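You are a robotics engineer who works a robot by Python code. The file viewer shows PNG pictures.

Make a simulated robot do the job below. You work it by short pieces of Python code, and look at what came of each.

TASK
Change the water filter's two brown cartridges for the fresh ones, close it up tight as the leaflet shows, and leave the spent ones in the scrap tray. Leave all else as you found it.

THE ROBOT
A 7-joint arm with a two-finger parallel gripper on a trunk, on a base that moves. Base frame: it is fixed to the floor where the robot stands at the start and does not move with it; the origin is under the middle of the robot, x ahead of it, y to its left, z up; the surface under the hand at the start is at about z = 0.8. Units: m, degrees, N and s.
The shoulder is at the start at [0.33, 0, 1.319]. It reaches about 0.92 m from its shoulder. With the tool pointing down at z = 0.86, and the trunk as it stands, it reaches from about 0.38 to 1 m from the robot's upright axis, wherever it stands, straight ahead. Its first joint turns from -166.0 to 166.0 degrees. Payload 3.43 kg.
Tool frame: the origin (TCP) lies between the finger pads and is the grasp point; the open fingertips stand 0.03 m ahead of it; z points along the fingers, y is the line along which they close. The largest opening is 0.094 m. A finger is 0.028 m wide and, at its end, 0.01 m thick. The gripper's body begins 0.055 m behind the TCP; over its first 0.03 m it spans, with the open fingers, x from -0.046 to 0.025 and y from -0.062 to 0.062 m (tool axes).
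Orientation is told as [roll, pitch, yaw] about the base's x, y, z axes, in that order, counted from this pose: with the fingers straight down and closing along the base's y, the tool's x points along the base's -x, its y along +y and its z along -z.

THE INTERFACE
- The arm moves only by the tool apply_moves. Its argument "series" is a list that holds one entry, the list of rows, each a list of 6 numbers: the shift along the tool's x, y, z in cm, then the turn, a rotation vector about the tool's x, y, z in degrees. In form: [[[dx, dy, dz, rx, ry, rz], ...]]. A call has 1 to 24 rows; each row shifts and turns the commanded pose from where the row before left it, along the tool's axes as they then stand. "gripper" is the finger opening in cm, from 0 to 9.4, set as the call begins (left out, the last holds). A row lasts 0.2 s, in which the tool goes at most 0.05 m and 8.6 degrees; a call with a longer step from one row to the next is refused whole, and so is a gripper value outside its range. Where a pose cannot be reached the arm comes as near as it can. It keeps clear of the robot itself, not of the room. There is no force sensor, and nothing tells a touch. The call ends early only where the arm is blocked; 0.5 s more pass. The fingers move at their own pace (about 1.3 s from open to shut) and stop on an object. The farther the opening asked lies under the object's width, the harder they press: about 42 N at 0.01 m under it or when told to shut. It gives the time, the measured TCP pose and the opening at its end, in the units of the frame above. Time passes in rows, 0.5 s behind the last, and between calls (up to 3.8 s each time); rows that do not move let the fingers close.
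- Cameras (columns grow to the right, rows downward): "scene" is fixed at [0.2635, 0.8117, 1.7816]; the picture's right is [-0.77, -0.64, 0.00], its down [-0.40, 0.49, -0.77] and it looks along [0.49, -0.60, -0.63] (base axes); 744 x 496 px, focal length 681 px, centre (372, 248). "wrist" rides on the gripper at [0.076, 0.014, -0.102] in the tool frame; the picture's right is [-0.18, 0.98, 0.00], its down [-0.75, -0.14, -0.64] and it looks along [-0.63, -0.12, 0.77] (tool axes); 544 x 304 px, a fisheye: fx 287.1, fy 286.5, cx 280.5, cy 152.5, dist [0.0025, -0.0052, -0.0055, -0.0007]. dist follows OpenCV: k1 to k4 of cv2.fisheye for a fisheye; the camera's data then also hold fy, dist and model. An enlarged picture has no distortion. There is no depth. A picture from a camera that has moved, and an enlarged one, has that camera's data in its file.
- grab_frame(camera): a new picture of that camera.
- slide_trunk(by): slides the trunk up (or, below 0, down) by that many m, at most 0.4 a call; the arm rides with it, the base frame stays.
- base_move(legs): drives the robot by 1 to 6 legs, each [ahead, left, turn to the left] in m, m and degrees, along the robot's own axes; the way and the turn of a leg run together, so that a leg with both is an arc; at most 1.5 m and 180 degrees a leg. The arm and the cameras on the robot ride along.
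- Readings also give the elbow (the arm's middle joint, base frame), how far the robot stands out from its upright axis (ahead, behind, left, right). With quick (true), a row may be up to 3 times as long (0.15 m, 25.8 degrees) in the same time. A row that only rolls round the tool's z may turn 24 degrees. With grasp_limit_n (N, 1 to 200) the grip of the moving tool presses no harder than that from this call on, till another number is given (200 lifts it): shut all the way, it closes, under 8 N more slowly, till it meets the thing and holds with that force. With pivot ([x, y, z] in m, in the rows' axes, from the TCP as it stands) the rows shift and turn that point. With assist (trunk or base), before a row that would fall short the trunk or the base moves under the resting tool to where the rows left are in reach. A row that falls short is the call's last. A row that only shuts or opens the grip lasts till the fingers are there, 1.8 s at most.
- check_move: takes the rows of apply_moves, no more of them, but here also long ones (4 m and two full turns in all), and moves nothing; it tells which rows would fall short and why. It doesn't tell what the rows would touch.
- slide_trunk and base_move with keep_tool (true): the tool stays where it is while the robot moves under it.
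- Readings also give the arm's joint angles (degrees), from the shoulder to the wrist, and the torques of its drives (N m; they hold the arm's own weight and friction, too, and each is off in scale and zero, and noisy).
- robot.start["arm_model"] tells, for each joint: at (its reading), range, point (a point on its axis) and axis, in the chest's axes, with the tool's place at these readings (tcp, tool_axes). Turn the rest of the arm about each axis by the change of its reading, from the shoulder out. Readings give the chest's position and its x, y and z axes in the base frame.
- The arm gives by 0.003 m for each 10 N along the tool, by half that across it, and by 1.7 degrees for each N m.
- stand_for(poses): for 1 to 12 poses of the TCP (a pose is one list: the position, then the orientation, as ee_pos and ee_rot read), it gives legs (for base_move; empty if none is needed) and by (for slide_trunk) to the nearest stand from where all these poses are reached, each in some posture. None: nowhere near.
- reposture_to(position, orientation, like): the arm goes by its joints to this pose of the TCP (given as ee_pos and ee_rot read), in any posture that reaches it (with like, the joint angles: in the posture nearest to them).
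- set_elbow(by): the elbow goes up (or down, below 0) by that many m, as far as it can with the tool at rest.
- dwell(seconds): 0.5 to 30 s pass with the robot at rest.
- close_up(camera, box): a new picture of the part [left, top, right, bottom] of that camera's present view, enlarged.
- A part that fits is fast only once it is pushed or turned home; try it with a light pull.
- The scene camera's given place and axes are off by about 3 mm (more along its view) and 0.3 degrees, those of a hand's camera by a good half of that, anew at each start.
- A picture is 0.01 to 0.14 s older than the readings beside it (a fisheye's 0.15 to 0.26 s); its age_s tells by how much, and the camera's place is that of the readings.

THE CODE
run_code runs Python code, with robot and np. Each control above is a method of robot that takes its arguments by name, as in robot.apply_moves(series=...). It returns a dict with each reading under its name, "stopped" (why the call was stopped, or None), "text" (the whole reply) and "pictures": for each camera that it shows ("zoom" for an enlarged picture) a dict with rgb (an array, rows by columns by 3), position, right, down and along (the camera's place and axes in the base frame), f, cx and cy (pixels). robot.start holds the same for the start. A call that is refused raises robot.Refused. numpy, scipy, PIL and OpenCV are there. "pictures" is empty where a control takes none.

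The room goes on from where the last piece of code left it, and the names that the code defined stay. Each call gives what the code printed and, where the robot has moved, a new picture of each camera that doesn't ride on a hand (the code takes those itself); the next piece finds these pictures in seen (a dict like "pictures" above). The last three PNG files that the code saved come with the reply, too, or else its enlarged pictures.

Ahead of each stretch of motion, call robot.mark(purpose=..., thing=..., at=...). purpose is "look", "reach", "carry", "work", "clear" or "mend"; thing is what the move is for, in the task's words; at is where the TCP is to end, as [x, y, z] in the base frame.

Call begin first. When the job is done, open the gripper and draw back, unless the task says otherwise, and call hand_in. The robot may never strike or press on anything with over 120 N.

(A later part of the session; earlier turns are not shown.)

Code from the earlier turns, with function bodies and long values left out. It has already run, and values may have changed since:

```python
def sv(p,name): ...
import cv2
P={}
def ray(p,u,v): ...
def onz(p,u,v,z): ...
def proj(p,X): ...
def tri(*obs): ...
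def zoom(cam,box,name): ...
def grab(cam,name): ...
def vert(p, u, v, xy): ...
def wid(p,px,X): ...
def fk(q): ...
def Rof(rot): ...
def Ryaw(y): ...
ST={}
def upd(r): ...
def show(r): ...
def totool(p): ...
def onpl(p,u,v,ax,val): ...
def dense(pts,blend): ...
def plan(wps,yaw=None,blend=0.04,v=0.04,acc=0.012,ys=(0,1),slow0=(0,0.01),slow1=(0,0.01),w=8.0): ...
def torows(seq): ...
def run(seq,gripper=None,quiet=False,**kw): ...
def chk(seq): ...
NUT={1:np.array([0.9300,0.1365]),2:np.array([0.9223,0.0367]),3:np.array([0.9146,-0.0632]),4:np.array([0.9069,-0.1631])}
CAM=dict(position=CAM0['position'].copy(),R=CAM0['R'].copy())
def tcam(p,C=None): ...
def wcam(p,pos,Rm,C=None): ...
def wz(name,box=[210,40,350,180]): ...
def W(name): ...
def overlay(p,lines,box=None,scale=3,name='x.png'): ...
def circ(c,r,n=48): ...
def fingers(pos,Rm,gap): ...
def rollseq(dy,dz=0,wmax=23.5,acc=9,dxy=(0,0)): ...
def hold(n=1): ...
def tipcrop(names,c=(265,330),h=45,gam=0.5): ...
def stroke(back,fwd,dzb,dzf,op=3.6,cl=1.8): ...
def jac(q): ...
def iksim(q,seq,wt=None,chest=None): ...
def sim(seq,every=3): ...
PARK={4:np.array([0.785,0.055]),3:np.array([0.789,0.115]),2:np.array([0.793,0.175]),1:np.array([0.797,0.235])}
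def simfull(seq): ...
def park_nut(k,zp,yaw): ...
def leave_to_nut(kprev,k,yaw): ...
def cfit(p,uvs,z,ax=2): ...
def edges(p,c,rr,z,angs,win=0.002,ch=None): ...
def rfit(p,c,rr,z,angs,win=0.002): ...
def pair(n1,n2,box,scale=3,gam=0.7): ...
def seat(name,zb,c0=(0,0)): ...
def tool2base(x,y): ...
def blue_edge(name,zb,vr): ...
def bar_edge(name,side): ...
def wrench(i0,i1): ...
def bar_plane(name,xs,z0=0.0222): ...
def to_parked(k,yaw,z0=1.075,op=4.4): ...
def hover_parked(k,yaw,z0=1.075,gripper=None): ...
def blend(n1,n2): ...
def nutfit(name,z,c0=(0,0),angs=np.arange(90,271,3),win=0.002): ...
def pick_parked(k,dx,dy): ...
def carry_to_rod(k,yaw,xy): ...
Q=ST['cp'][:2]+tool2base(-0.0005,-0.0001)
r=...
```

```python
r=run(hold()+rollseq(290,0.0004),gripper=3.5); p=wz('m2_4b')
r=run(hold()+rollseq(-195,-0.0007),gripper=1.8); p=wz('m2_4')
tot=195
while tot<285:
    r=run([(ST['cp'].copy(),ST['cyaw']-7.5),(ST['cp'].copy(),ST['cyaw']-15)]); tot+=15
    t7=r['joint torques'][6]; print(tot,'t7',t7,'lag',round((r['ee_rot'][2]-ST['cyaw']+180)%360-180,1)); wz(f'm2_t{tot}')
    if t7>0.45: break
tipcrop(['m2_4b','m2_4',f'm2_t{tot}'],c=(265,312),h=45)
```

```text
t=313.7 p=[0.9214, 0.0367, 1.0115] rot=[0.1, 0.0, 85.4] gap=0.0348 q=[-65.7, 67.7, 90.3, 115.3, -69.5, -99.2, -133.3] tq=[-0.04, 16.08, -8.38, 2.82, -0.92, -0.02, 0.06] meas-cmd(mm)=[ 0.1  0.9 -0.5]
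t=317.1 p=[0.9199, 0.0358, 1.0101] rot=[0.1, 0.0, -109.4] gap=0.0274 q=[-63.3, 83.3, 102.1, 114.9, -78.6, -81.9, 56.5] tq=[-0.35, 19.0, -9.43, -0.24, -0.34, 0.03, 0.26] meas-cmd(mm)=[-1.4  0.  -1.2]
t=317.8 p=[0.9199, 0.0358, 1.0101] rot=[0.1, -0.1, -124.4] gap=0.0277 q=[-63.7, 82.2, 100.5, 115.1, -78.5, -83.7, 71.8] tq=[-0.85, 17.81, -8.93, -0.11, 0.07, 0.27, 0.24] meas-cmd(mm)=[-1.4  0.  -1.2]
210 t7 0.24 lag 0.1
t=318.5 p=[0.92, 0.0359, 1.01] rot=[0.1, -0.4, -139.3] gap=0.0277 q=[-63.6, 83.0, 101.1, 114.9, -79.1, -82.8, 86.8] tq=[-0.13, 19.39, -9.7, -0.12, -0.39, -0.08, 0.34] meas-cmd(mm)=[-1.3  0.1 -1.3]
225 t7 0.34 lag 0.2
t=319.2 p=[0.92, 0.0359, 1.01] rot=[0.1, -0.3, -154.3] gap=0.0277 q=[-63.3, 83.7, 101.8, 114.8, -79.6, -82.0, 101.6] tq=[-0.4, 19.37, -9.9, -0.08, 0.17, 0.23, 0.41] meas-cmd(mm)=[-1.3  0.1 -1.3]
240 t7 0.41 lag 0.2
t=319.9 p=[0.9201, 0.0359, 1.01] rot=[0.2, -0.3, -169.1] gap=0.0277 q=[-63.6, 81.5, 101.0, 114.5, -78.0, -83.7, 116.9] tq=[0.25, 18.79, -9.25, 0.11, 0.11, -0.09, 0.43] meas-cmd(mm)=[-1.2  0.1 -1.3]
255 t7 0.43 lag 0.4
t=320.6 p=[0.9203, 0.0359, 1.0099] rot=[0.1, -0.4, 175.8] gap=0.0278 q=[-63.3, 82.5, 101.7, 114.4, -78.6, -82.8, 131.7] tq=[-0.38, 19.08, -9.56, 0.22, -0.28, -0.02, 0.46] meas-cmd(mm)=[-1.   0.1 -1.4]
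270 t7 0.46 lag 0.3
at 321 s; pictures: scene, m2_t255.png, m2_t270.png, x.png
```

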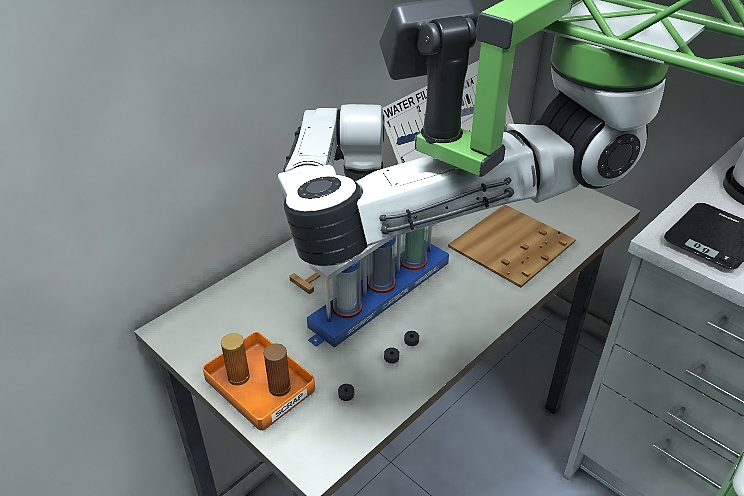

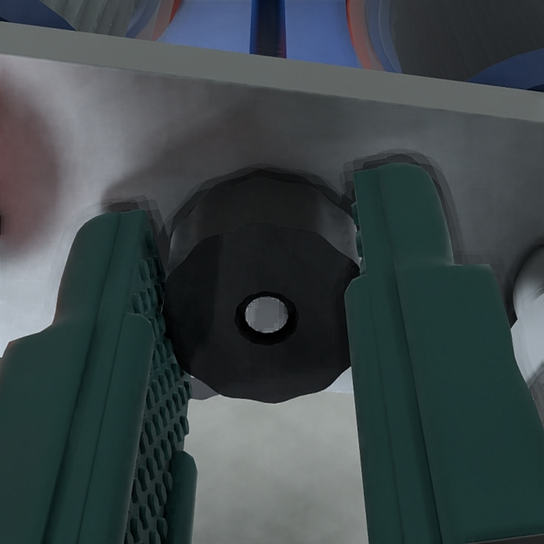

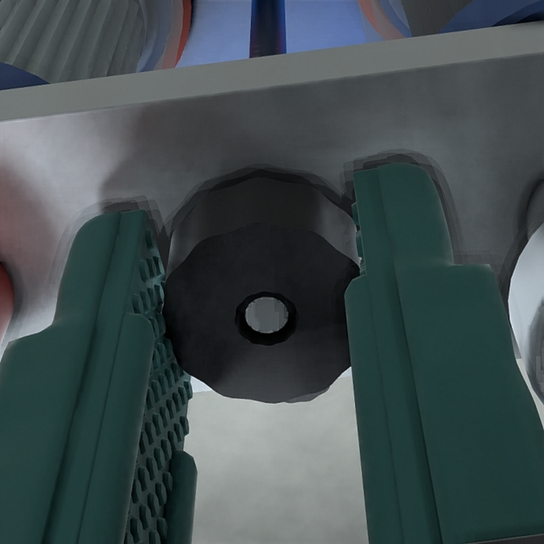

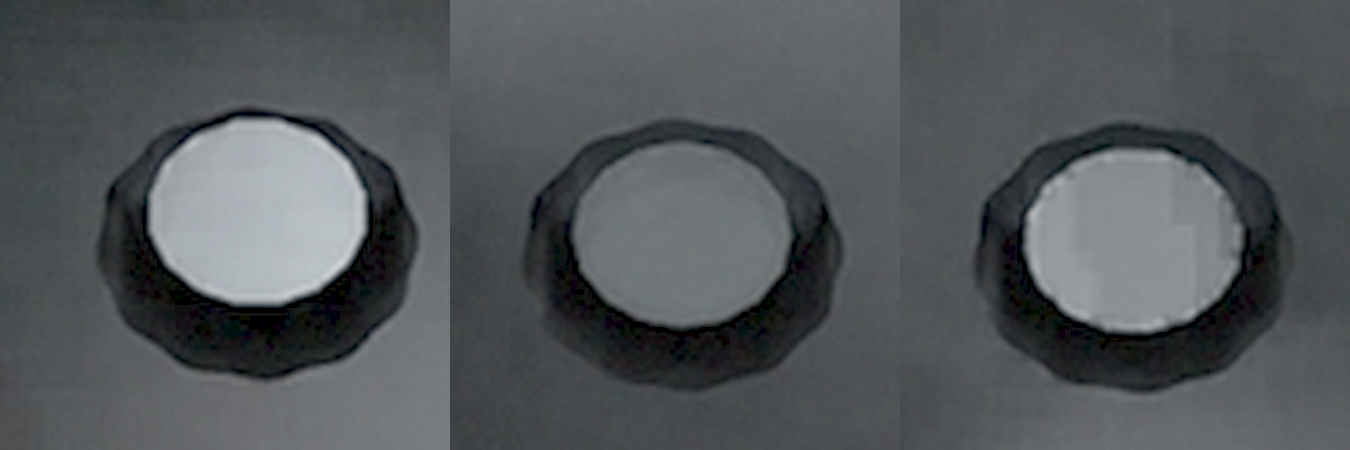

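```python
def tipdepth(name,guess=None):
    p=P[name]; t=tcam(p); z=0.021
    g=cv2.GaussianBlur(p['rgb'].astype(np.float32).mean(2),(0,0),1.0)
    # nut hole centre from a ring search, then both rims
    best=None
    for cx in np.arange(-0.004,0.0041,0.00025):
        for cy in np.arange(-0.002,0.0021,0.00025):
            a_=np.radians(np.arange(60,301,8))
            def ringv(rr):
                uv=proj(t,np.c_[cx+rr*np.cos(a_),cy+rr*np.sin(a_),np.full(len(a_),z)]).astype(np.float32); return np.log(cv2.remap(g,uv[None,:,0],uv[None,:,1],cv2.INTER_LINEAR)[0]+3)
            s=abs((ringv(0.0047)-ringv(0.0041)).mean())
            if best is None or s>best[0]: best=(s,cx,cy)
    lp=dict(t); lp['rgb']=(60*np.log(p['rgb'].astype(np.float32)+3))
    uv=edges(lp,best[1:],0.0044,z,np.arange(70,291,4),0.0005); hc,hr,hs=cfit(t,uv,z)
    out=[]
    c0=hc+np.array([0.0007,0.0001])
    uv=edges(t,c0,0.003,z,np.arange(0,360,6),0.0007); tc,tr,ts=cfit(t,uv,z)
    uv=edges(t,tc,tr,z,np.arange(0,360,6),0.0003); tc,tr,ts=cfit(t,uv,z)
    d=(tc[0]-hc[0])/(CAM['position'][0]-tc[0])*(z-CAM['position'][2])
    return dict(depth_mm=round(d*1000,3),hr=hr,hs=hs,tr=tr,ts=ts,dy=round((tc[1]-hc[1])*1000,3))
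for n in ('w3','w4','w15','n2_0','n1_0','w5','m2_3','m2_4b','m2_4','m2_t210','m2_t225','m2_t240','m2_t255','m2_t270'): print(n,tipdepth(n))
```

```text
w3 {'depth_mm': np.float64(1.14), 'hr': np.float64(0.00453), 'hs': 7e-05, 'tr': np.float64(0.00308), 'ts': 5e-05, 'dy': np.float64(0.16)}
w4 {'depth_mm': np.float64(1.262), 'hr': np.float64(0.00446), 'hs': 0.00014, 'tr': np.float64(0.0031), 'ts': 4e-05, 'dy': np.float64(0.143)}
w15 {'depth_mm': np.float64(0.866), 'hr': np.float64(0.0042), 'hs': 0.00028, 'tr': np.float64(0.00289), 'ts': 0.00021, 'dy': np.float64(0.088)}
n2_0 {'depth_mm': np.float64(1.037), 'hr': np.float64(0.00423), 'hs': 0.0001, 'tr': np.float64(0.0029), 'ts': 4e-05, 'dy': np.float64(0.149)}
n1_0 {'depth_mm': np.float64(1.078), 'hr': np.float64(0.0043), 'hs': 0.00011, 'tr': np.float64(0.00295), 'ts': 4e-05, 'dy': np.float64(0.125)}
w5 {'depth_mm': np.float64(1.71), 'hr': np.float64(0.00453), 'hs': 6e-05, 'tr': np.float64(0.00308), 'ts': 5e-05, 'dy': np.float64(0.235)}
m2_3 {'depth_mm': np.float64(1.956), 'hr': np.float64(0.00431), 'hs': 0.00014, 'tr': np.float64(0.00298), 'ts': 5e-05, 'dy': np.float64(0.195)}
m2_4b {'depth_mm': np.float64(1.765), 'hr': np.float64(0.00439), 'hs': 0.00011, 'tr': np.float64(0.003), 'ts': 4e-05, 'dy': np.float64(0.175)}
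m2_4 {'depth_mm': np.float64(1.277), 'hr': np.float64(0.00435), 'hs': 0.00015, 'tr': np.float64(0.00301), 'ts': 4e-05, 'dy': np.float64(0.036)}
m2_t210 {'depth_mm': np.float64(1.33), 'hr': np.float64(0.00424), 'hs': 0.00019, 'tr': np.float64(0.003), 'ts': 4e-05, 'dy': np.float64(0.027)}
m2_t225 {'depth_mm': np.float64(1.32), 'hr': np.float64(0.00423), 'hs': 0.0002, 'tr': np.float64(0.00301), 'ts': 5e-05, 'dy': np.float64(0.03)}
m2_t240 {'depth_mm': np.float64(1.417), 'hr': np.float64(0.00422), 'hs': 0.00018, 'tr': np.float64(0.003), 'ts': 4e-05, 'dy': np.float64(0.086)}
m2_t255 {'depth_mm': np.float64(1.18), 'hr': np.float64(0.00434), 'hs': 0.00015, 'tr': np.float64(0.00301), 'ts': 4e-05, 'dy': np.float64(0.135)}
m2_t270 {'depth_mm': np.float64(1.229), 'hr': np.float64(0.0043), 'hs': 0.00015, 'tr': np.float64(0.003), 'ts': 5e-05, 'dy': np.float64(0.114)}
at 321 s; pictures: none, as the robot has not moved
```

```python
robot.mark(purpose='clear',thing='filter nut 2',at=[*ST['cp'][:2],1.07])
r=run(hold(),gripper=3.5); p=wz('m2_end')
def hover_parked(k,yaw,z0=1.08):
    seq=plan([[*ST['cp'][:2],z0],[*PARK[k],1.04],[*PARK[k],0.88]],yaw=yaw,blend=[0.03,0.09],ys=(0.08,1.0),slow0=(0.02,0.012),w=8.4); sim(seq)
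    robot.mark(purpose='reach',thing=f'filter nut {k}',at=[*PARK[k],0.838])
    r=run(seq); p=wz(f'hp{k}',[210,20,350,160])
    c=nutfit(f'hp{k}',0.063,win=0.003); print('nut in tool',c)
    return c
c=hover_parked(3,-55)
```

```text
t=321.4 p=[0.9218, 0.0377, 1.011] rot=[-0.1, -0.3, 175.5] gap=0.0345 q=[-63.3, 82.6, 101.6, 114.4, -78.5, -82.8, 132.1] tq=[0.15, 17.27, -8.68, 1.37, -0.88, -0.04, 0.01] meas-cmd(mm)=[ 0.5  1.9 -0.3]
21 rows; q end [-99.  62. 117. 123. -52. -86.  22.] elbow end [0.533 0.321 1.131] elbow min z 1.131 at [0.533 0.321 1.131] j7 [ 22. 132.] j6 [-89. -83.] j4 [115. 133.]
t=326.0 p=[0.7898, 0.1148, 0.8795] rot=[-0.2, 0.1, -55.5] gap=0.0345 q=[-102.8, 56.5, 114.4, 123.8, -49.4, -91.3, 27.4] tq=[0.27, 11.24, -6.03, 5.28, -0.94, -0.1, 0.09] meas-cmd(mm)=[ 0.8 -0.2 -0.5]
nut in tool (array([ 0.0011, -0.001 ]), np.float64(0.01441), 0.00019, 59)
at 326 s; pictures: scene, m2_end.png, hp3.png
```

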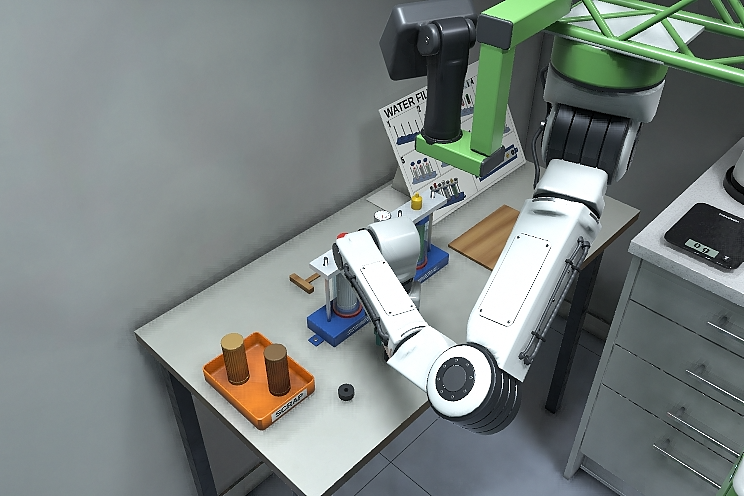

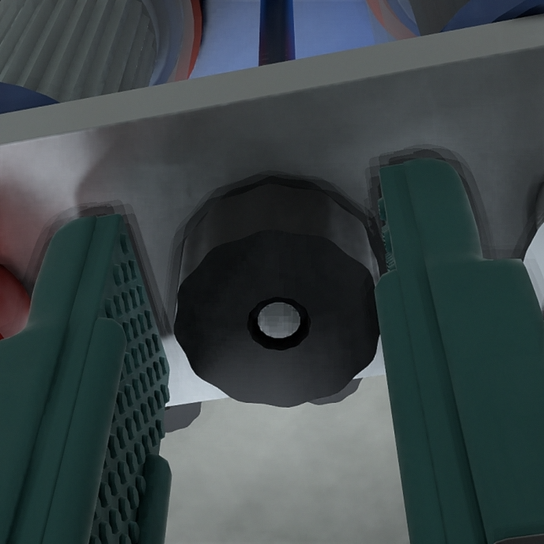

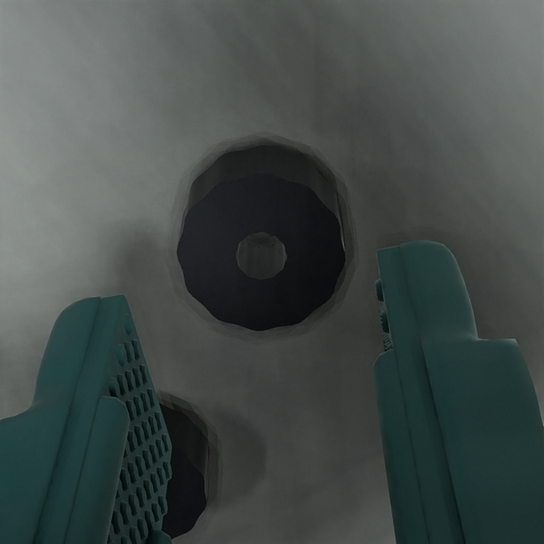

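```python
pick_parked(3,0.0003,-0.001)
carry_to_rod(3,85.5,NUT[3]+[0,-0.0008])
p=wz('hr3z',[245,45,315,115])
t=tcam(P['hr3z'])
def rodfit(name):
    t=tcam(P[name]); z=ST['cp'][2]-0.0005-0.971
    best=None
    for c0 in ((0,0),(0.002,0),(-0.002,0)):
        try:
            f_=rfit(t,c0,0.005,z,np.arange(-80,81,5),0.0012)
            if abs(f_[1]-0.005)<0.0003 and (best is None or f_[2]<best[2]): best=f_
        except Exception: pass
    print('depth',z,'bar hole',best)
    overlay(t,[(circ([0,0,z],0.004),(255,255,0)),(circ([0,0,z-0.0055],0.004),(255,255,0))]+([(circ([*best[0],z],0.005),(0,255,0))] if best else []),box=[150,170,380,350],scale=5)
rodfit('hr3z')
```

```text
t=327.3 p=[0.7877, 0.1169, 0.8371] rot=[-0.1, 0.1, -55.1] gap=0.0415 q=[-103.7, 54.9, 119.1, 118.8, -45.8, -86.0, 29.1] tq=[-0.42, 11.52, -5.86, 5.67, -0.87, 0.02, 0.01] meas-cmd(mm)=[-0.3  2.2 -0.9]
t=328.3 p=[0.7877, 0.117, 0.8369] rot=[-0.1, 0.1, -55.1] gap=0.0273 q=[-104.2, 54.4, 118.9, 118.9, -45.6, -86.5, 29.7] tq=[0.17, 11.03, -5.93, 5.48, -0.94, 0.0, 0.04] meas-cmd(mm)=[-0.3  2.3 -1.1]
in hand [(0.021, (array([-0.0018, -0.0003]), np.float64(0.01418)))]
24 rows; q end [ -39.   33.   51.  121.  -38. -137. -123.] elbow end [0.741 0.117 1.022] elbow min z 1.022 at [0.741 0.117 1.022] j7 [-127.   29.] j6 [-144.  -87.] j4 [120. 136.]
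t=333.5 p=[0.913, -0.0626, 1.0361] rot=[0.2, 0.0, 85.2] gap=0.0273 q=[-49.8, 74.4, 91.6, 116.7, -75.5, -95.6, -151.6] tq=[0.16, 16.6, -8.45, 1.75, -1.05, 0.06, 0.05] meas-cmd(mm)=[ 0.4  2.1 -0.9]
[0.8073, 0.2482, 1.2147]
depth 0.0655 bar hole None
at 334 s; pictures: scene, hr3.png, hr3z.png, x.png
```

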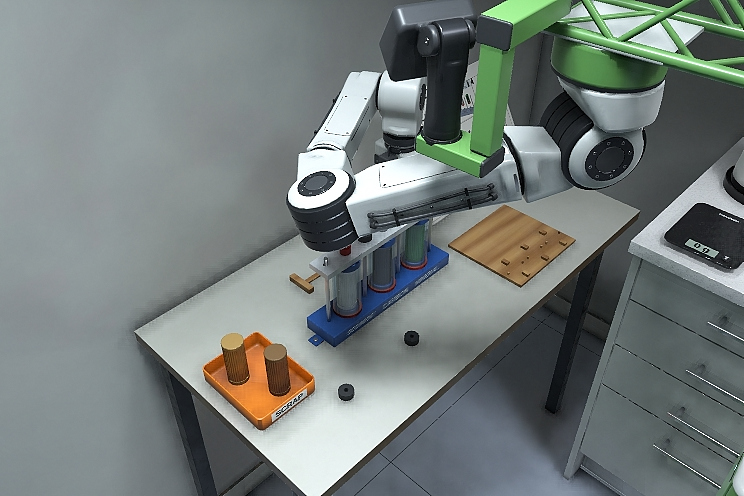

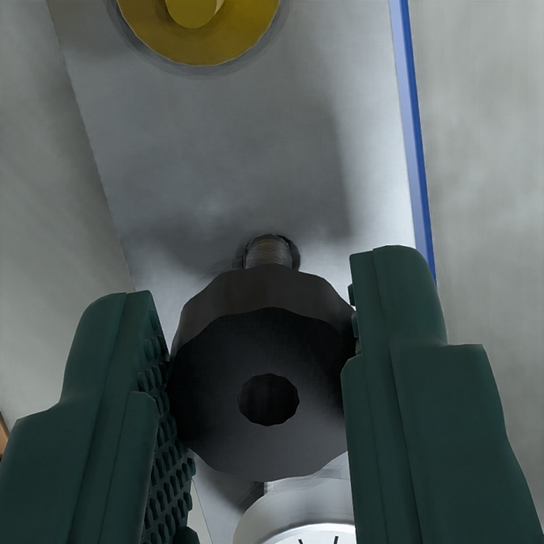

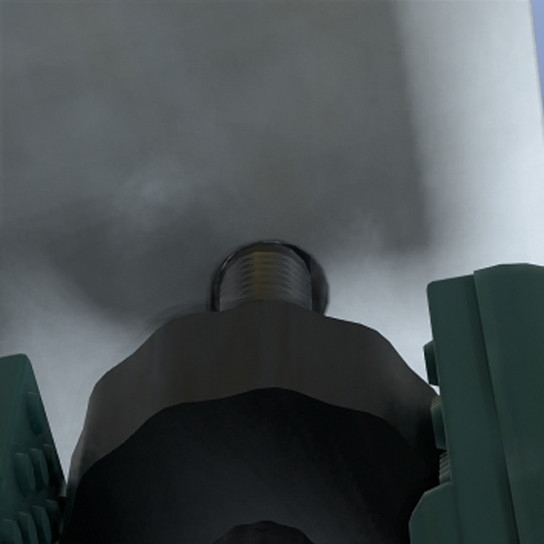

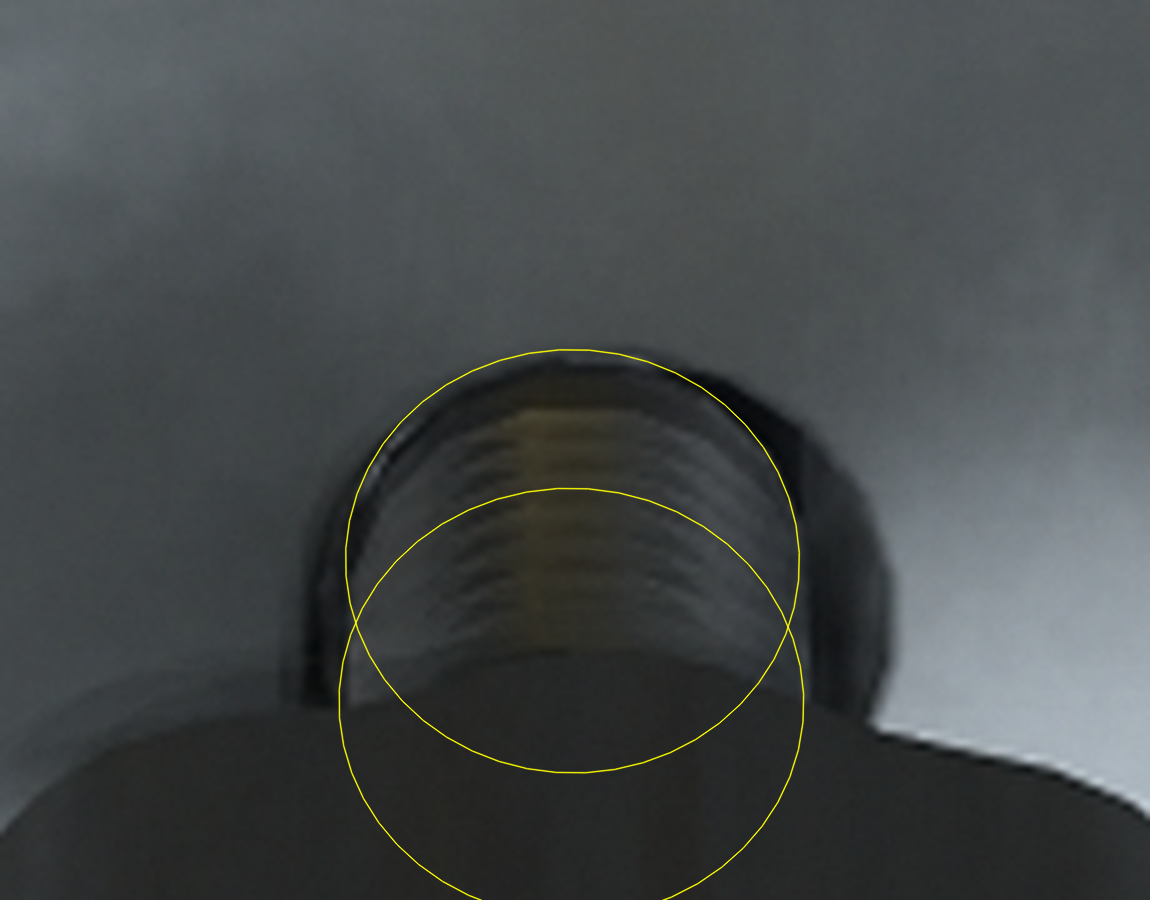

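```python
Q=ST['cp'][:2]+tool2base(-0.0003,0.0001)
r=run(plan([[*Q,1.034],[*Q,1.021]],blend=0.002,v=0.005)); wr=wrench(-2,-1); print(wr)
assert ST['p'][2]<1.0235 and wr[2]<8
r=run([(np.r_[Q,z],ST['cyaw']) for z in (1.017,1.014,1.0128)]); p=wz('m3_0'); print(wrench(-2,-1))
robot.mark(purpose='work',thing='filter nut 3: screw on',at=[*Q,1.011])
r=run(rollseq(-290,-0.001,dxy=(0,-0.0008))); p=wz('m3_1'); print(r['elbow'])
tipcrop(['m3_0','m3_1'],c=(265,318),h=45)
```

```text
t=334.6 p=[0.9114, -0.0638, 1.0192] rot=[0.2, 0.2, 85.1] gap=0.0273 q=[-50.2, 72.9, 93.2, 116.3, -73.5, -94.6, -151.0] tq=[-0.23, 17.0, -8.22, 1.42, -0.88, -0.34, 0.02] meas-cmd(mm)=[-1.1  0.6 -1.8]
[-0.3215 -0.9405  0.1088 -0.2402 -0.0786 -0.029 ]
t=335.4 p=[0.9122, -0.0636, 1.0148] rot=[0.3, 0.5, 85.0] gap=0.0273 q=[-50.3, 72.4, 93.6, 116.0, -73.0, -94.3, -150.6] tq=[-2.07, 15.6, -5.6, 0.12, 0.3, -0.81, 0.12] meas-cmd(mm)=[-0.3  0.8  2. ]
[ 0.581  -5.2105 10.0624  0.4485  0.4291  0.0932]
t=338.9 p=[0.914, -0.064, 1.0147] rot=[-0.1, 0.3, 155.6] gap=0.0273 q=[-47.1, 86.7, 104.5, 115.6, -80.3, -78.3, 134.6] tq=[-0.61, 15.31, -5.31, 1.23, -0.89, -0.23, -0.01] meas-cmd(mm)=[1.5 1.2 2.9]
[0.8264, 0.2482, 1.2927]
at 339 s; pictures: scene, m3_0.png, m3_1.png, x.png
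```

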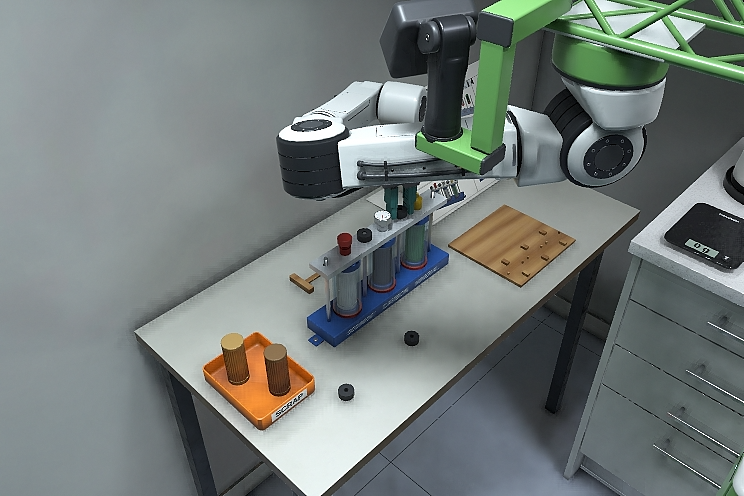

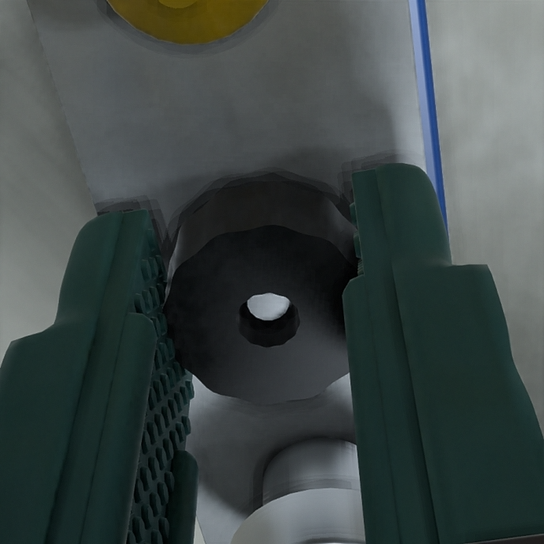

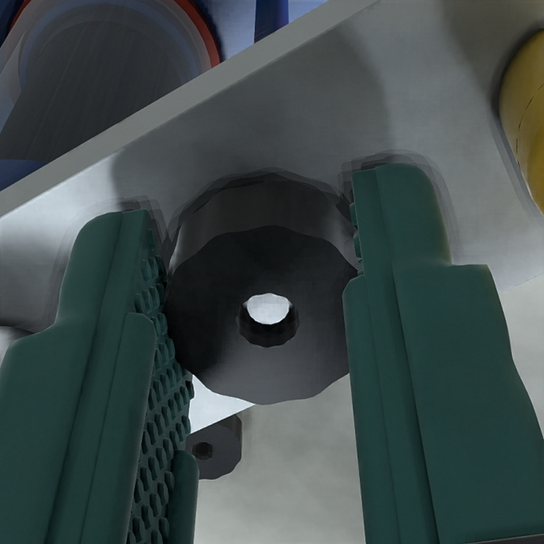

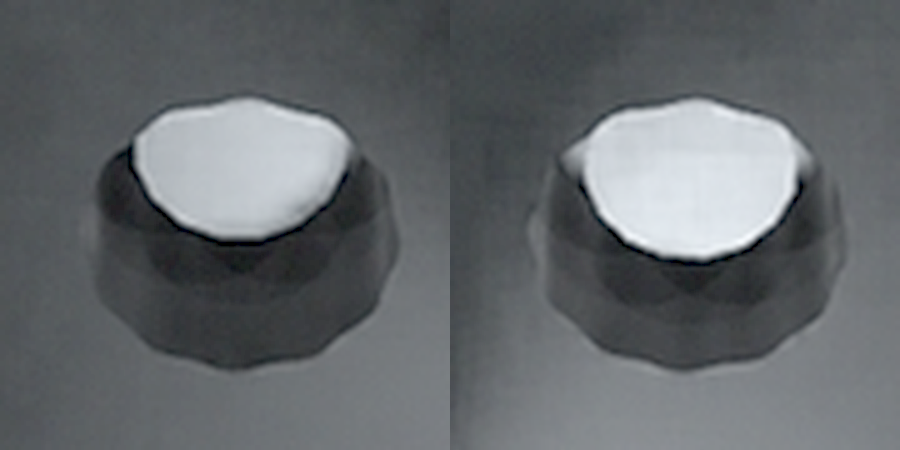

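```python
r=run(hold()+rollseq(290,0.0012,dxy=(0.0003,0)),gripper=3.4); p=wz('m3_2b')
r=run(hold()+rollseq(-290,-0.001),gripper=1.8); p=wz('m3_2')
p=zoom('scene',[340,205,460,285],'s_m3')
tipcrop(['m3_1','m3_2b','m3_2'],c=(265,315),h=45)
```

```text
t=343.0 p=[0.9107, -0.0641, 1.0127] rot=[0.0, 0.1, 85.4] gap=0.034 q=[-50.8, 66.4, 89.6, 116.5, -68.8, -100.7, -149.0] tq=[-0.03, 15.8, -7.9, 2.88, -0.94, 0.03, 0.0] meas-cmd(mm)=[-2.1  1.1 -0.3]
t=347.1 p=[0.9126, -0.0639, 1.0115] rot=[-0.2, 0.1, 155.3] gap=0.0274 q=[-46.9, 87.3, 104.7, 115.6, -80.9, -78.1, 134.7] tq=[1.4, 15.82, -8.08, 1.86, -1.32, 0.28, 0.14] meas-cmd(mm)=[-0.2  1.3 -0.5]
at 347 s; pictures: scene, m3_2.png, s_m3.png, x.png
```

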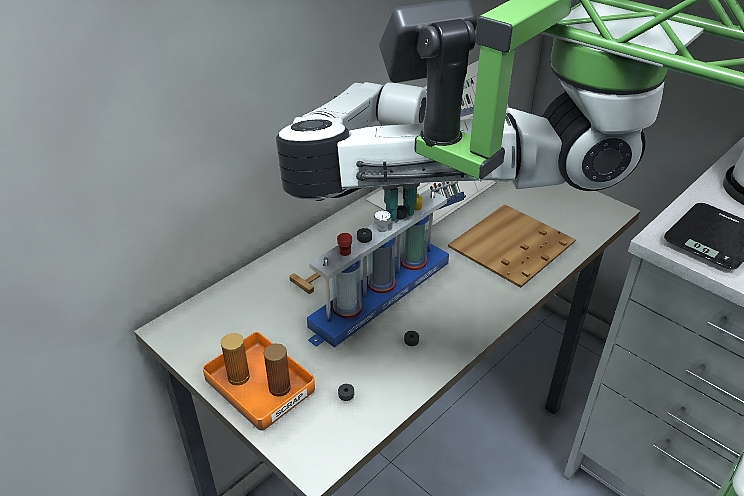

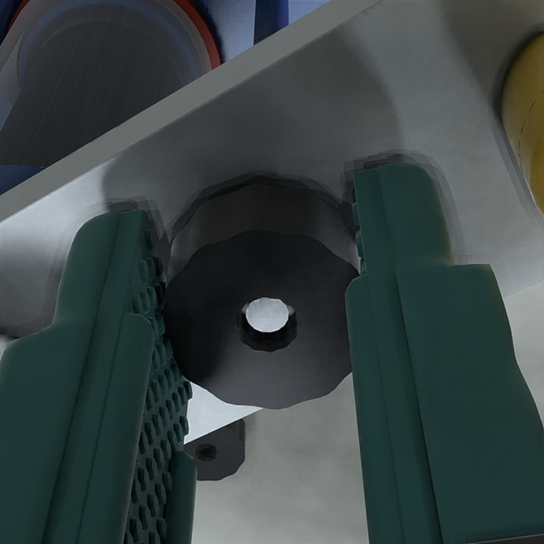

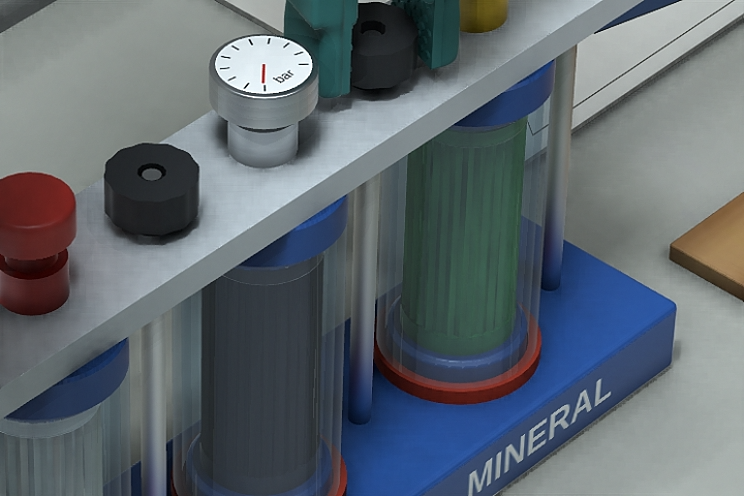

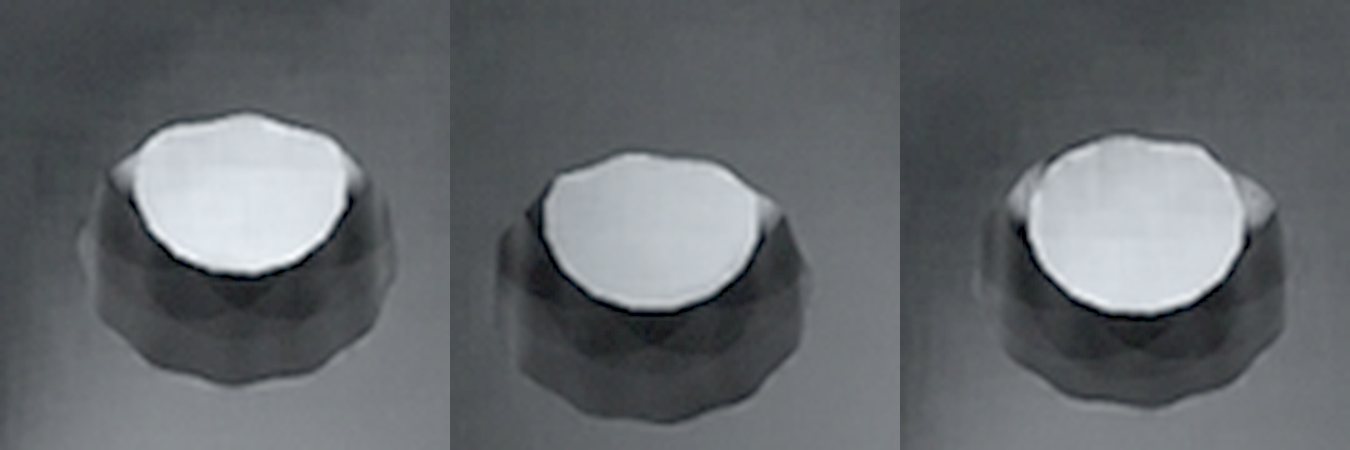

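```python
def finalseq(total,dz):
    steps=[9,18]; tail=[16,12,10,8,6,4]
    mid=total-sum(steps)-sum(tail); n=int(np.ceil(mid/23.5)); steps=steps+[mid/n]*n+tail
    c=np.cumsum(steps)
    return [(ST['cp']+np.array([0,0,dz*x/total]),ST['cyaw']-x) for x in c]
r=run(hold()+rollseq(290,0.0007,dxy=(0,0.0004)),gripper=3.4)
r=run(hold()+rollseq(-290,-0.001),gripper=1.8); p=wz('m3_3')
r=run(hold()+rollseq(290,0.0005),gripper=3.4); p=wz('m3_4b')
r=run(hold()+finalseq(270,-0.0009),gripper=1.8); p=wz('m3_4')
tipcrop(['w15','m3_3','m3_4'],c=(263,312),h=45)
```

```text
t=351.1 p=[0.9131, -0.0631, 1.0126] rot=[0.3, 0.2, 85.5] gap=0.0335 q=[-50.8, 66.8, 89.9, 116.1, -69.2, -100.0, -148.8] tq=[-0.11, 15.51, -7.82, 2.61, -1.0, 0.08, -0.02] meas-cmd(mm)=[ 0.3  1.7 -0.1]
t=355.2 p=[0.912, -0.063, 1.0114] rot=[0.0, 0.2, 155.3] gap=0.0276 q=[-47.0, 88.1, 104.7, 115.9, -81.6, -77.5, 134.8] tq=[1.48, 15.93, -7.85, 1.33, -1.28, 0.25, 0.05] meas-cmd(mm)=[-0.8  1.8 -0.3]
t=359.3 p=[0.9128, -0.0637, 1.0115] rot=[0.0, 0.1, 85.6] gap=0.0336 q=[-50.7, 66.9, 89.3, 116.5, -69.5, -100.6, -149.3] tq=[0.75, 15.77, -8.09, 3.06, -0.85, -0.1, 0.01] meas-cmd(mm)=[ 0.   1.1 -0.7]
t=363.5 p=[0.9123, -0.0634, 1.0089] rot=[-0.1, 0.3, 175.9] gap=0.027 q=[-47.3, 86.7, 103.8, 115.9, -80.6, -79.1, 114.5] tq=[2.12, 16.46, -8.36, 2.68, -2.08, 0.3, 0.4] meas-cmd(mm)=[-0.5  1.4 -2.4]
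at 363 s; pictures: scene, m3_4b.png, m3_4.png, x.png
```

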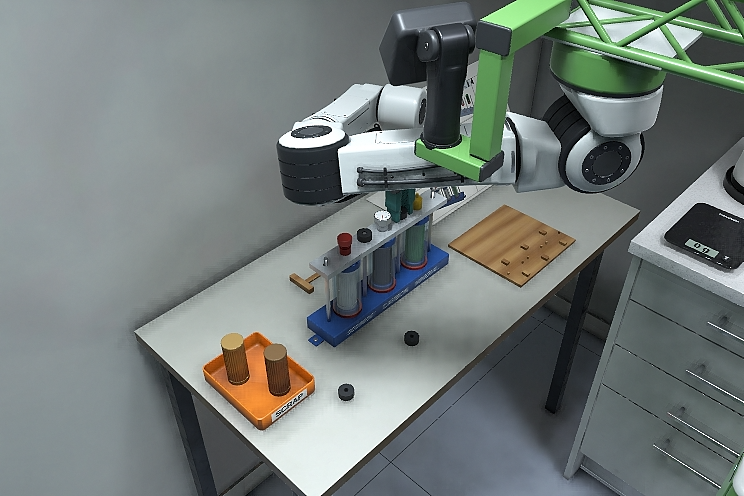

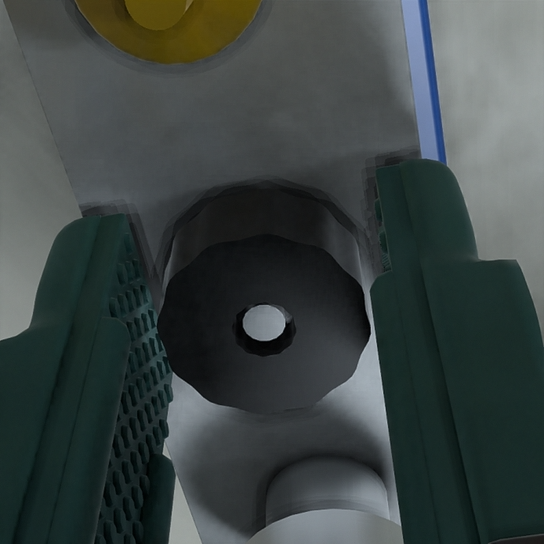

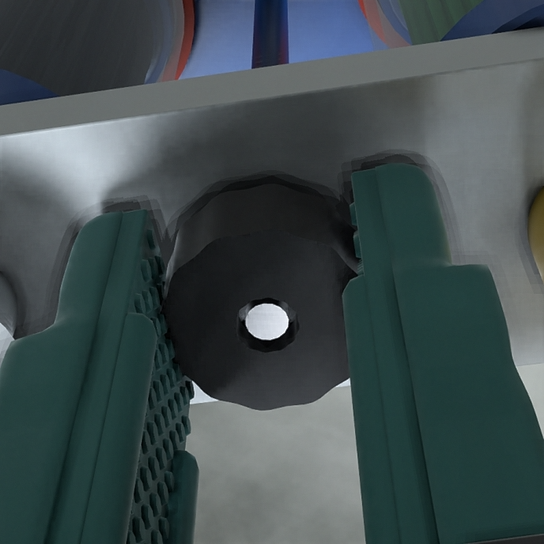

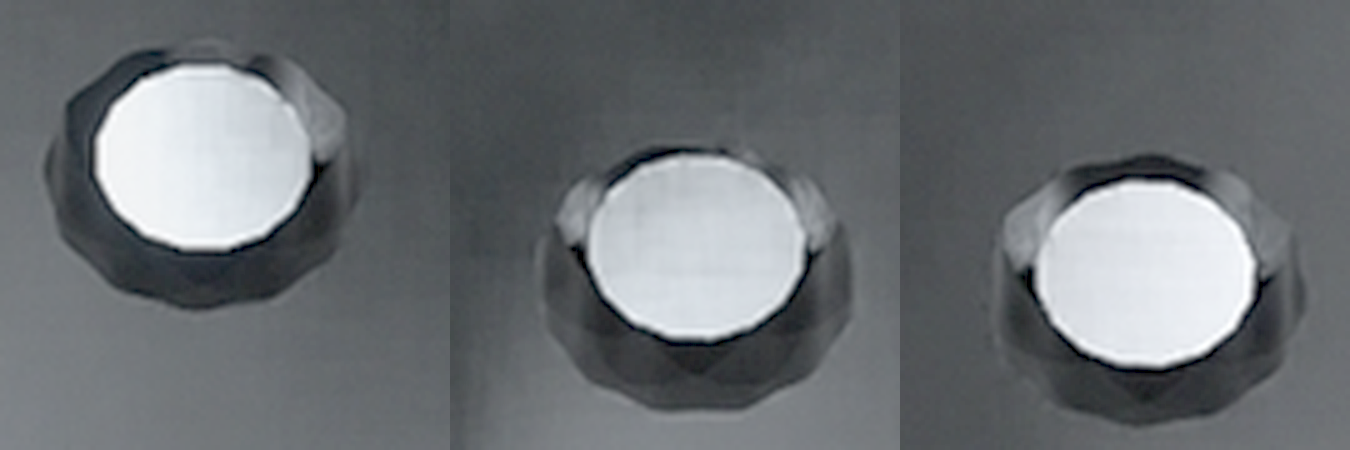

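```python
robot.mark(purpose='clear',thing='filter nut 3',at=[*ST['cp'][:2],1.07])
r=run(hold(),gripper=3.4); p=wz('m3_end')
c=hover_parked(4,-58)
```

```text
t=364.2 p=[0.9114, -0.0648, 1.0093] rot=[-0.1, 0.1, 175.4] gap=0.0342 q=[-47.1, 86.7, 103.7, 116.1, -80.6, -79.2, 114.4] tq=[0.23, 16.75, -9.05, 0.44, -0.93, -0.11, 0.03] meas-cmd(mm)=[-1.4 -0.  -2. ]
21 rows; q end [-84.  68. 121. 128. -53. -82.   6.] elbow end [0.616 0.332 1.155] elbow min z 1.155 at [0.616 0.332 1.155] j7 [  5. 114.] j6 [-84. -80.] j4 [116. 137.]
t=368.9 p=[0.7849, 0.058, 0.8791] rot=[-0.1, 0.2, -58.0] gap=0.0342 q=[-91.6, 58.9, 117.9, 127.6, -49.3, -90.1, 14.3] tq=[-0.69, 11.7, -5.8, 5.35, -0.85, 0.05, 0.02] meas-cmd(mm)=[-0.1  3.  -0.9]
nut in tool (array([-0.0006,  0.0002]), np.float64(0.01451), 0.00018, 61)
at 369 s; pictures: scene, m3_end.png, hp4.png
```

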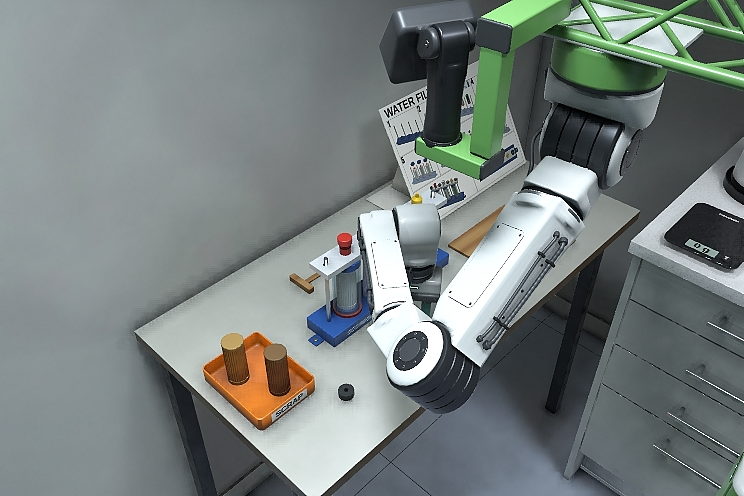

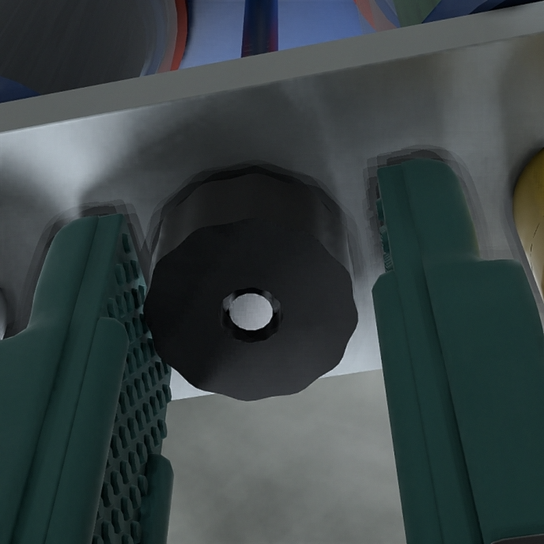

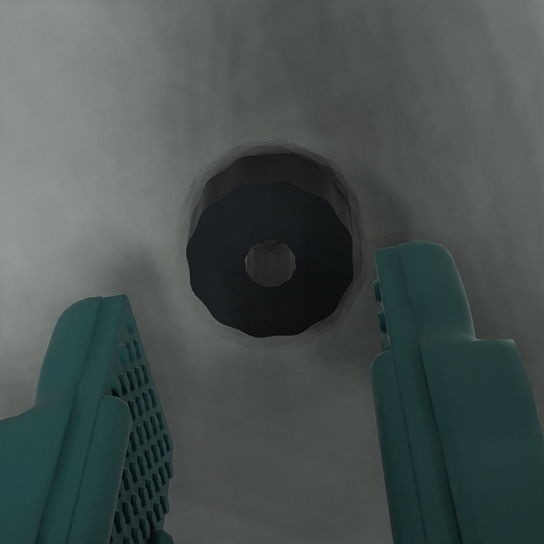

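```python
pick_parked(4,-0.0012,0.0002)
carry_to_rod(4,60,NUT[4]+[0,-0.0008])
p=wz('hr4z',[245,45,315,115]); rodfit('hr4z')
```

```text
t=370.2 p=[0.7858, 0.056, 0.8368] rot=[-0.1, 0.3, -58.2] gap=0.0419 q=[-91.7, 57.0, 122.3, 122.2, -45.5, -85.1, 16.0] tq=[-0.6, 11.23, -5.78, 5.79, -0.84, 0.04, 0.07] meas-cmd(mm)=[-0.   1.9 -1.2]
t=371.0 p=[0.7859, 0.056, 0.8365] rot=[-0.2, 0.3, -58.2] gap=0.0275 q=[-91.7, 57.0, 122.3, 122.1, -45.5, -85.1, 16.0] tq=[0.2, 10.93, -5.89, 5.57, -0.89, -0.03, 0.05] meas-cmd(mm)=[ 0.1  1.9 -1.5]
in hand [(0.021, (array([ 0.0002, -0.0002]), np.float64(0.01445)))]
22 rows; q end [ -26.   42.   59.  116.  -48. -129. -119.] elbow end [0.799 0.088 1.053] elbow min z 1.053 at [0.75  0.171 1.053] j7 [-124.   15.] j6 [-136.  -86.] j4 [116. 138.]
t=375.9 p=[0.9051, -0.1635, 1.0355] rot=[-0.1, 0.1, 60.0] gap=0.0275 q=[-32.7, 77.6, 91.9, 112.6, -78.0, -92.9, -139.7] tq=[0.53, 17.22, -8.64, 0.97, -0.94, -0.05, 0.02] meas-cmd(mm)=[ 0.3  0.9 -1.5]
[0.8724, 0.1679, 1.2304]
depth 0.0655 bar hole None
at 376 s; pictures: scene, hr4.png, hr4z.png, x.png
```

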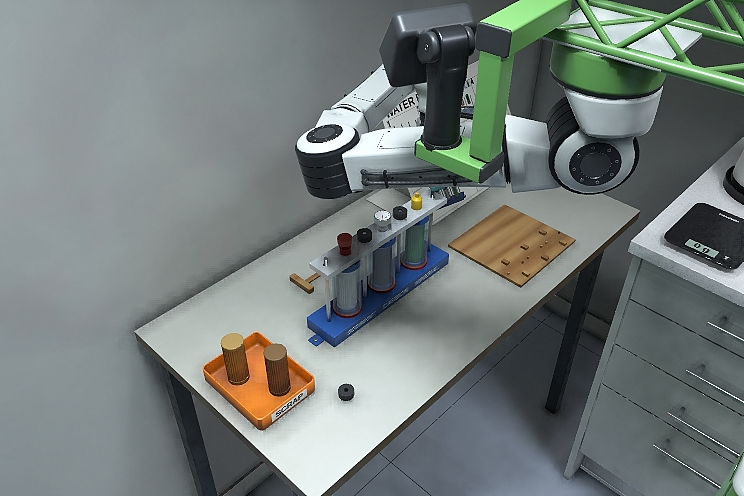

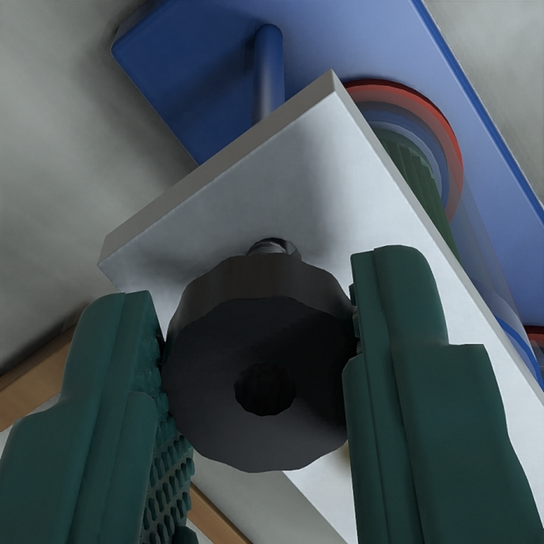

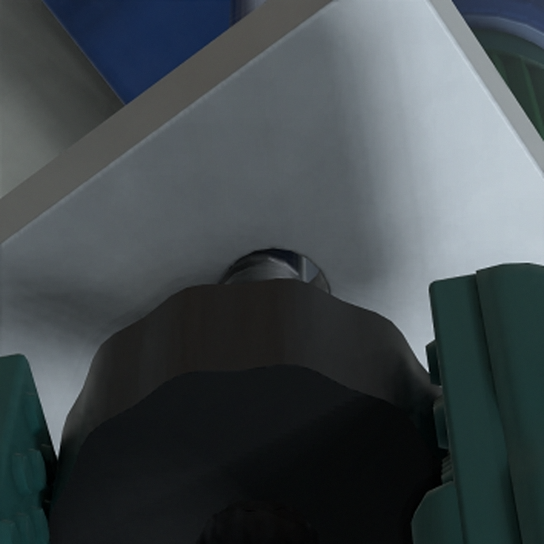

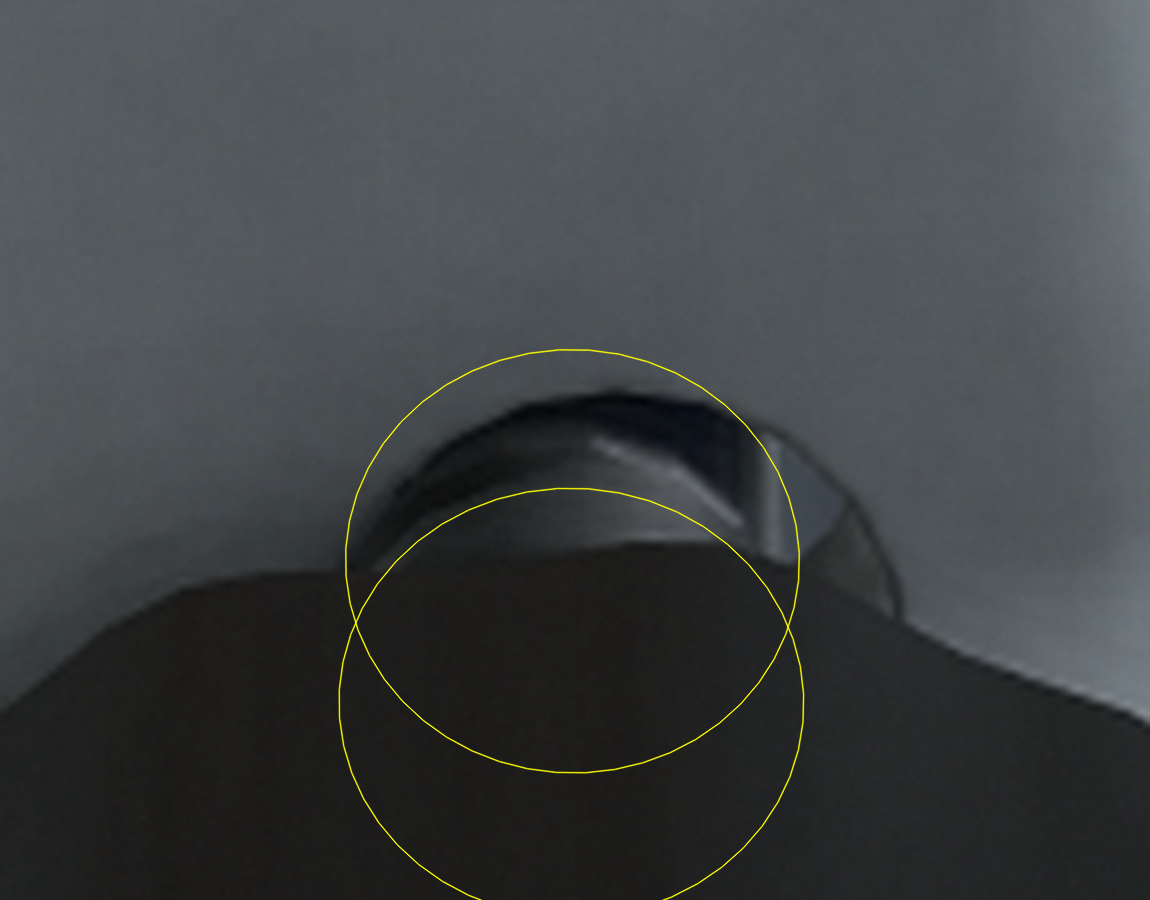

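```python
t=tcam(P['hr4'])
print('rod foot',onpl(t,269,39,2,0.2065))
for z in (0.063,0.0645,0.066):
    c1,c2=onpl(t,98,266,2,z),onpl(t,335,91,2,z); m=(c1+c2)/2; d=(c2-c1)/np.linalg.norm(c2-c1); n_=np.array([-d[1],d[0],0]); n_*=-np.sign(n_[0])
    print(z,np.linalg.norm(c2-c1),'hole centre',m+0.018*n_)
print('nut',onpl(t,265.5,389.5,2,0.0205))
```

```text
rod foot [-0.0013 -0.0005  0.2065]
0.063 0.050096563802664085 hole centre [-0.0009  0.0009  0.063 ]
0.0645 0.050553927440545994 hole centre [-0.0014  0.0007  0.0645]
0.066 0.051011291078427896 hole centre [-0.002   0.0005  0.066 ]
nut [ 0.0009 -0.0001  0.0205]
at 376 s; pictures: none, as the robot has not moved
```

```python
ST['cp']=ST['cp']-np.array([0,0,0.0012])
Q=ST['cp'][:2]+tool2base(-0.0022,0.0)
r=run(plan([[*Q,1.033],[*Q,1.0205]],blend=0.002,v=0.005)); wr=wrench(-2,-1); print(wr)
assert ST['p'][2]<1.023 and wr[2]<8
r=run([(np.r_[Q,z],ST['cyaw']) for z in (1.016,1.013,1.011)]); p=wz('m4_0'); print(wrench(-2,-1))
robot.mark(purpose='work',thing='filter nut 4: screw on',at=[*NUT[4],1.010])
r=run(rollseq(-290,-0.001,dxy=(NUT[4]+[0,-0.0005])-Q)); p=wz('m4_1'); print(r['elbow'])
tipcrop(['m4_0','m4_1'],c=(265,312),h=45)
```

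```text
t=377.1 p=[0.9046, -0.1622, 1.0201] rot=[-0.1, 0.1, 60.0] gap=0.0275 q=[-33.2, 76.3, 93.3, 112.3, -76.1, -92.1, -139.2] tq=[0.48, 17.3, -8.11, 2.31, -1.38, -0.02, 0.03] meas-cmd(mm)=[-1.3  0.3 -0.4]
[ 4.2489 -2.2596 -0.8422  0.542   0.5129  0.0109]
t=377.8 p=[0.9055, -0.1621, 1.0151] rot=[-0.1, 0.2, 60.0] gap=0.0275 q=[-33.4, 75.8, 93.7, 112.0, -75.5, -91.7, -138.8] tq=[-1.02, 15.13, -5.52, 1.57, -0.53, -0.4, 0.1] meas-cmd(mm)=[-0.4  0.4  4.1]
[ 0.5058 -4.3625  9.2365  0.5148  0.2773  0.0668]
t=381.2 p=[0.9035, -0.1614, 1.0136] rot=[0.0, 0.0, 130.1] gap=0.0272 q=[-29.5, 90.5, 107.7, 111.1, -84.0, -73.2, 147.6] tq=[1.11, 14.6, -5.55, 0.89, -0.67, 0.5, 0.06] meas-cmd(mm)=[-1.3  2.7  3.6]
[0.8875, 0.156, 1.317]
at 381 s; pictures: scene, m4_0.png, m4_1.png, x.png
```

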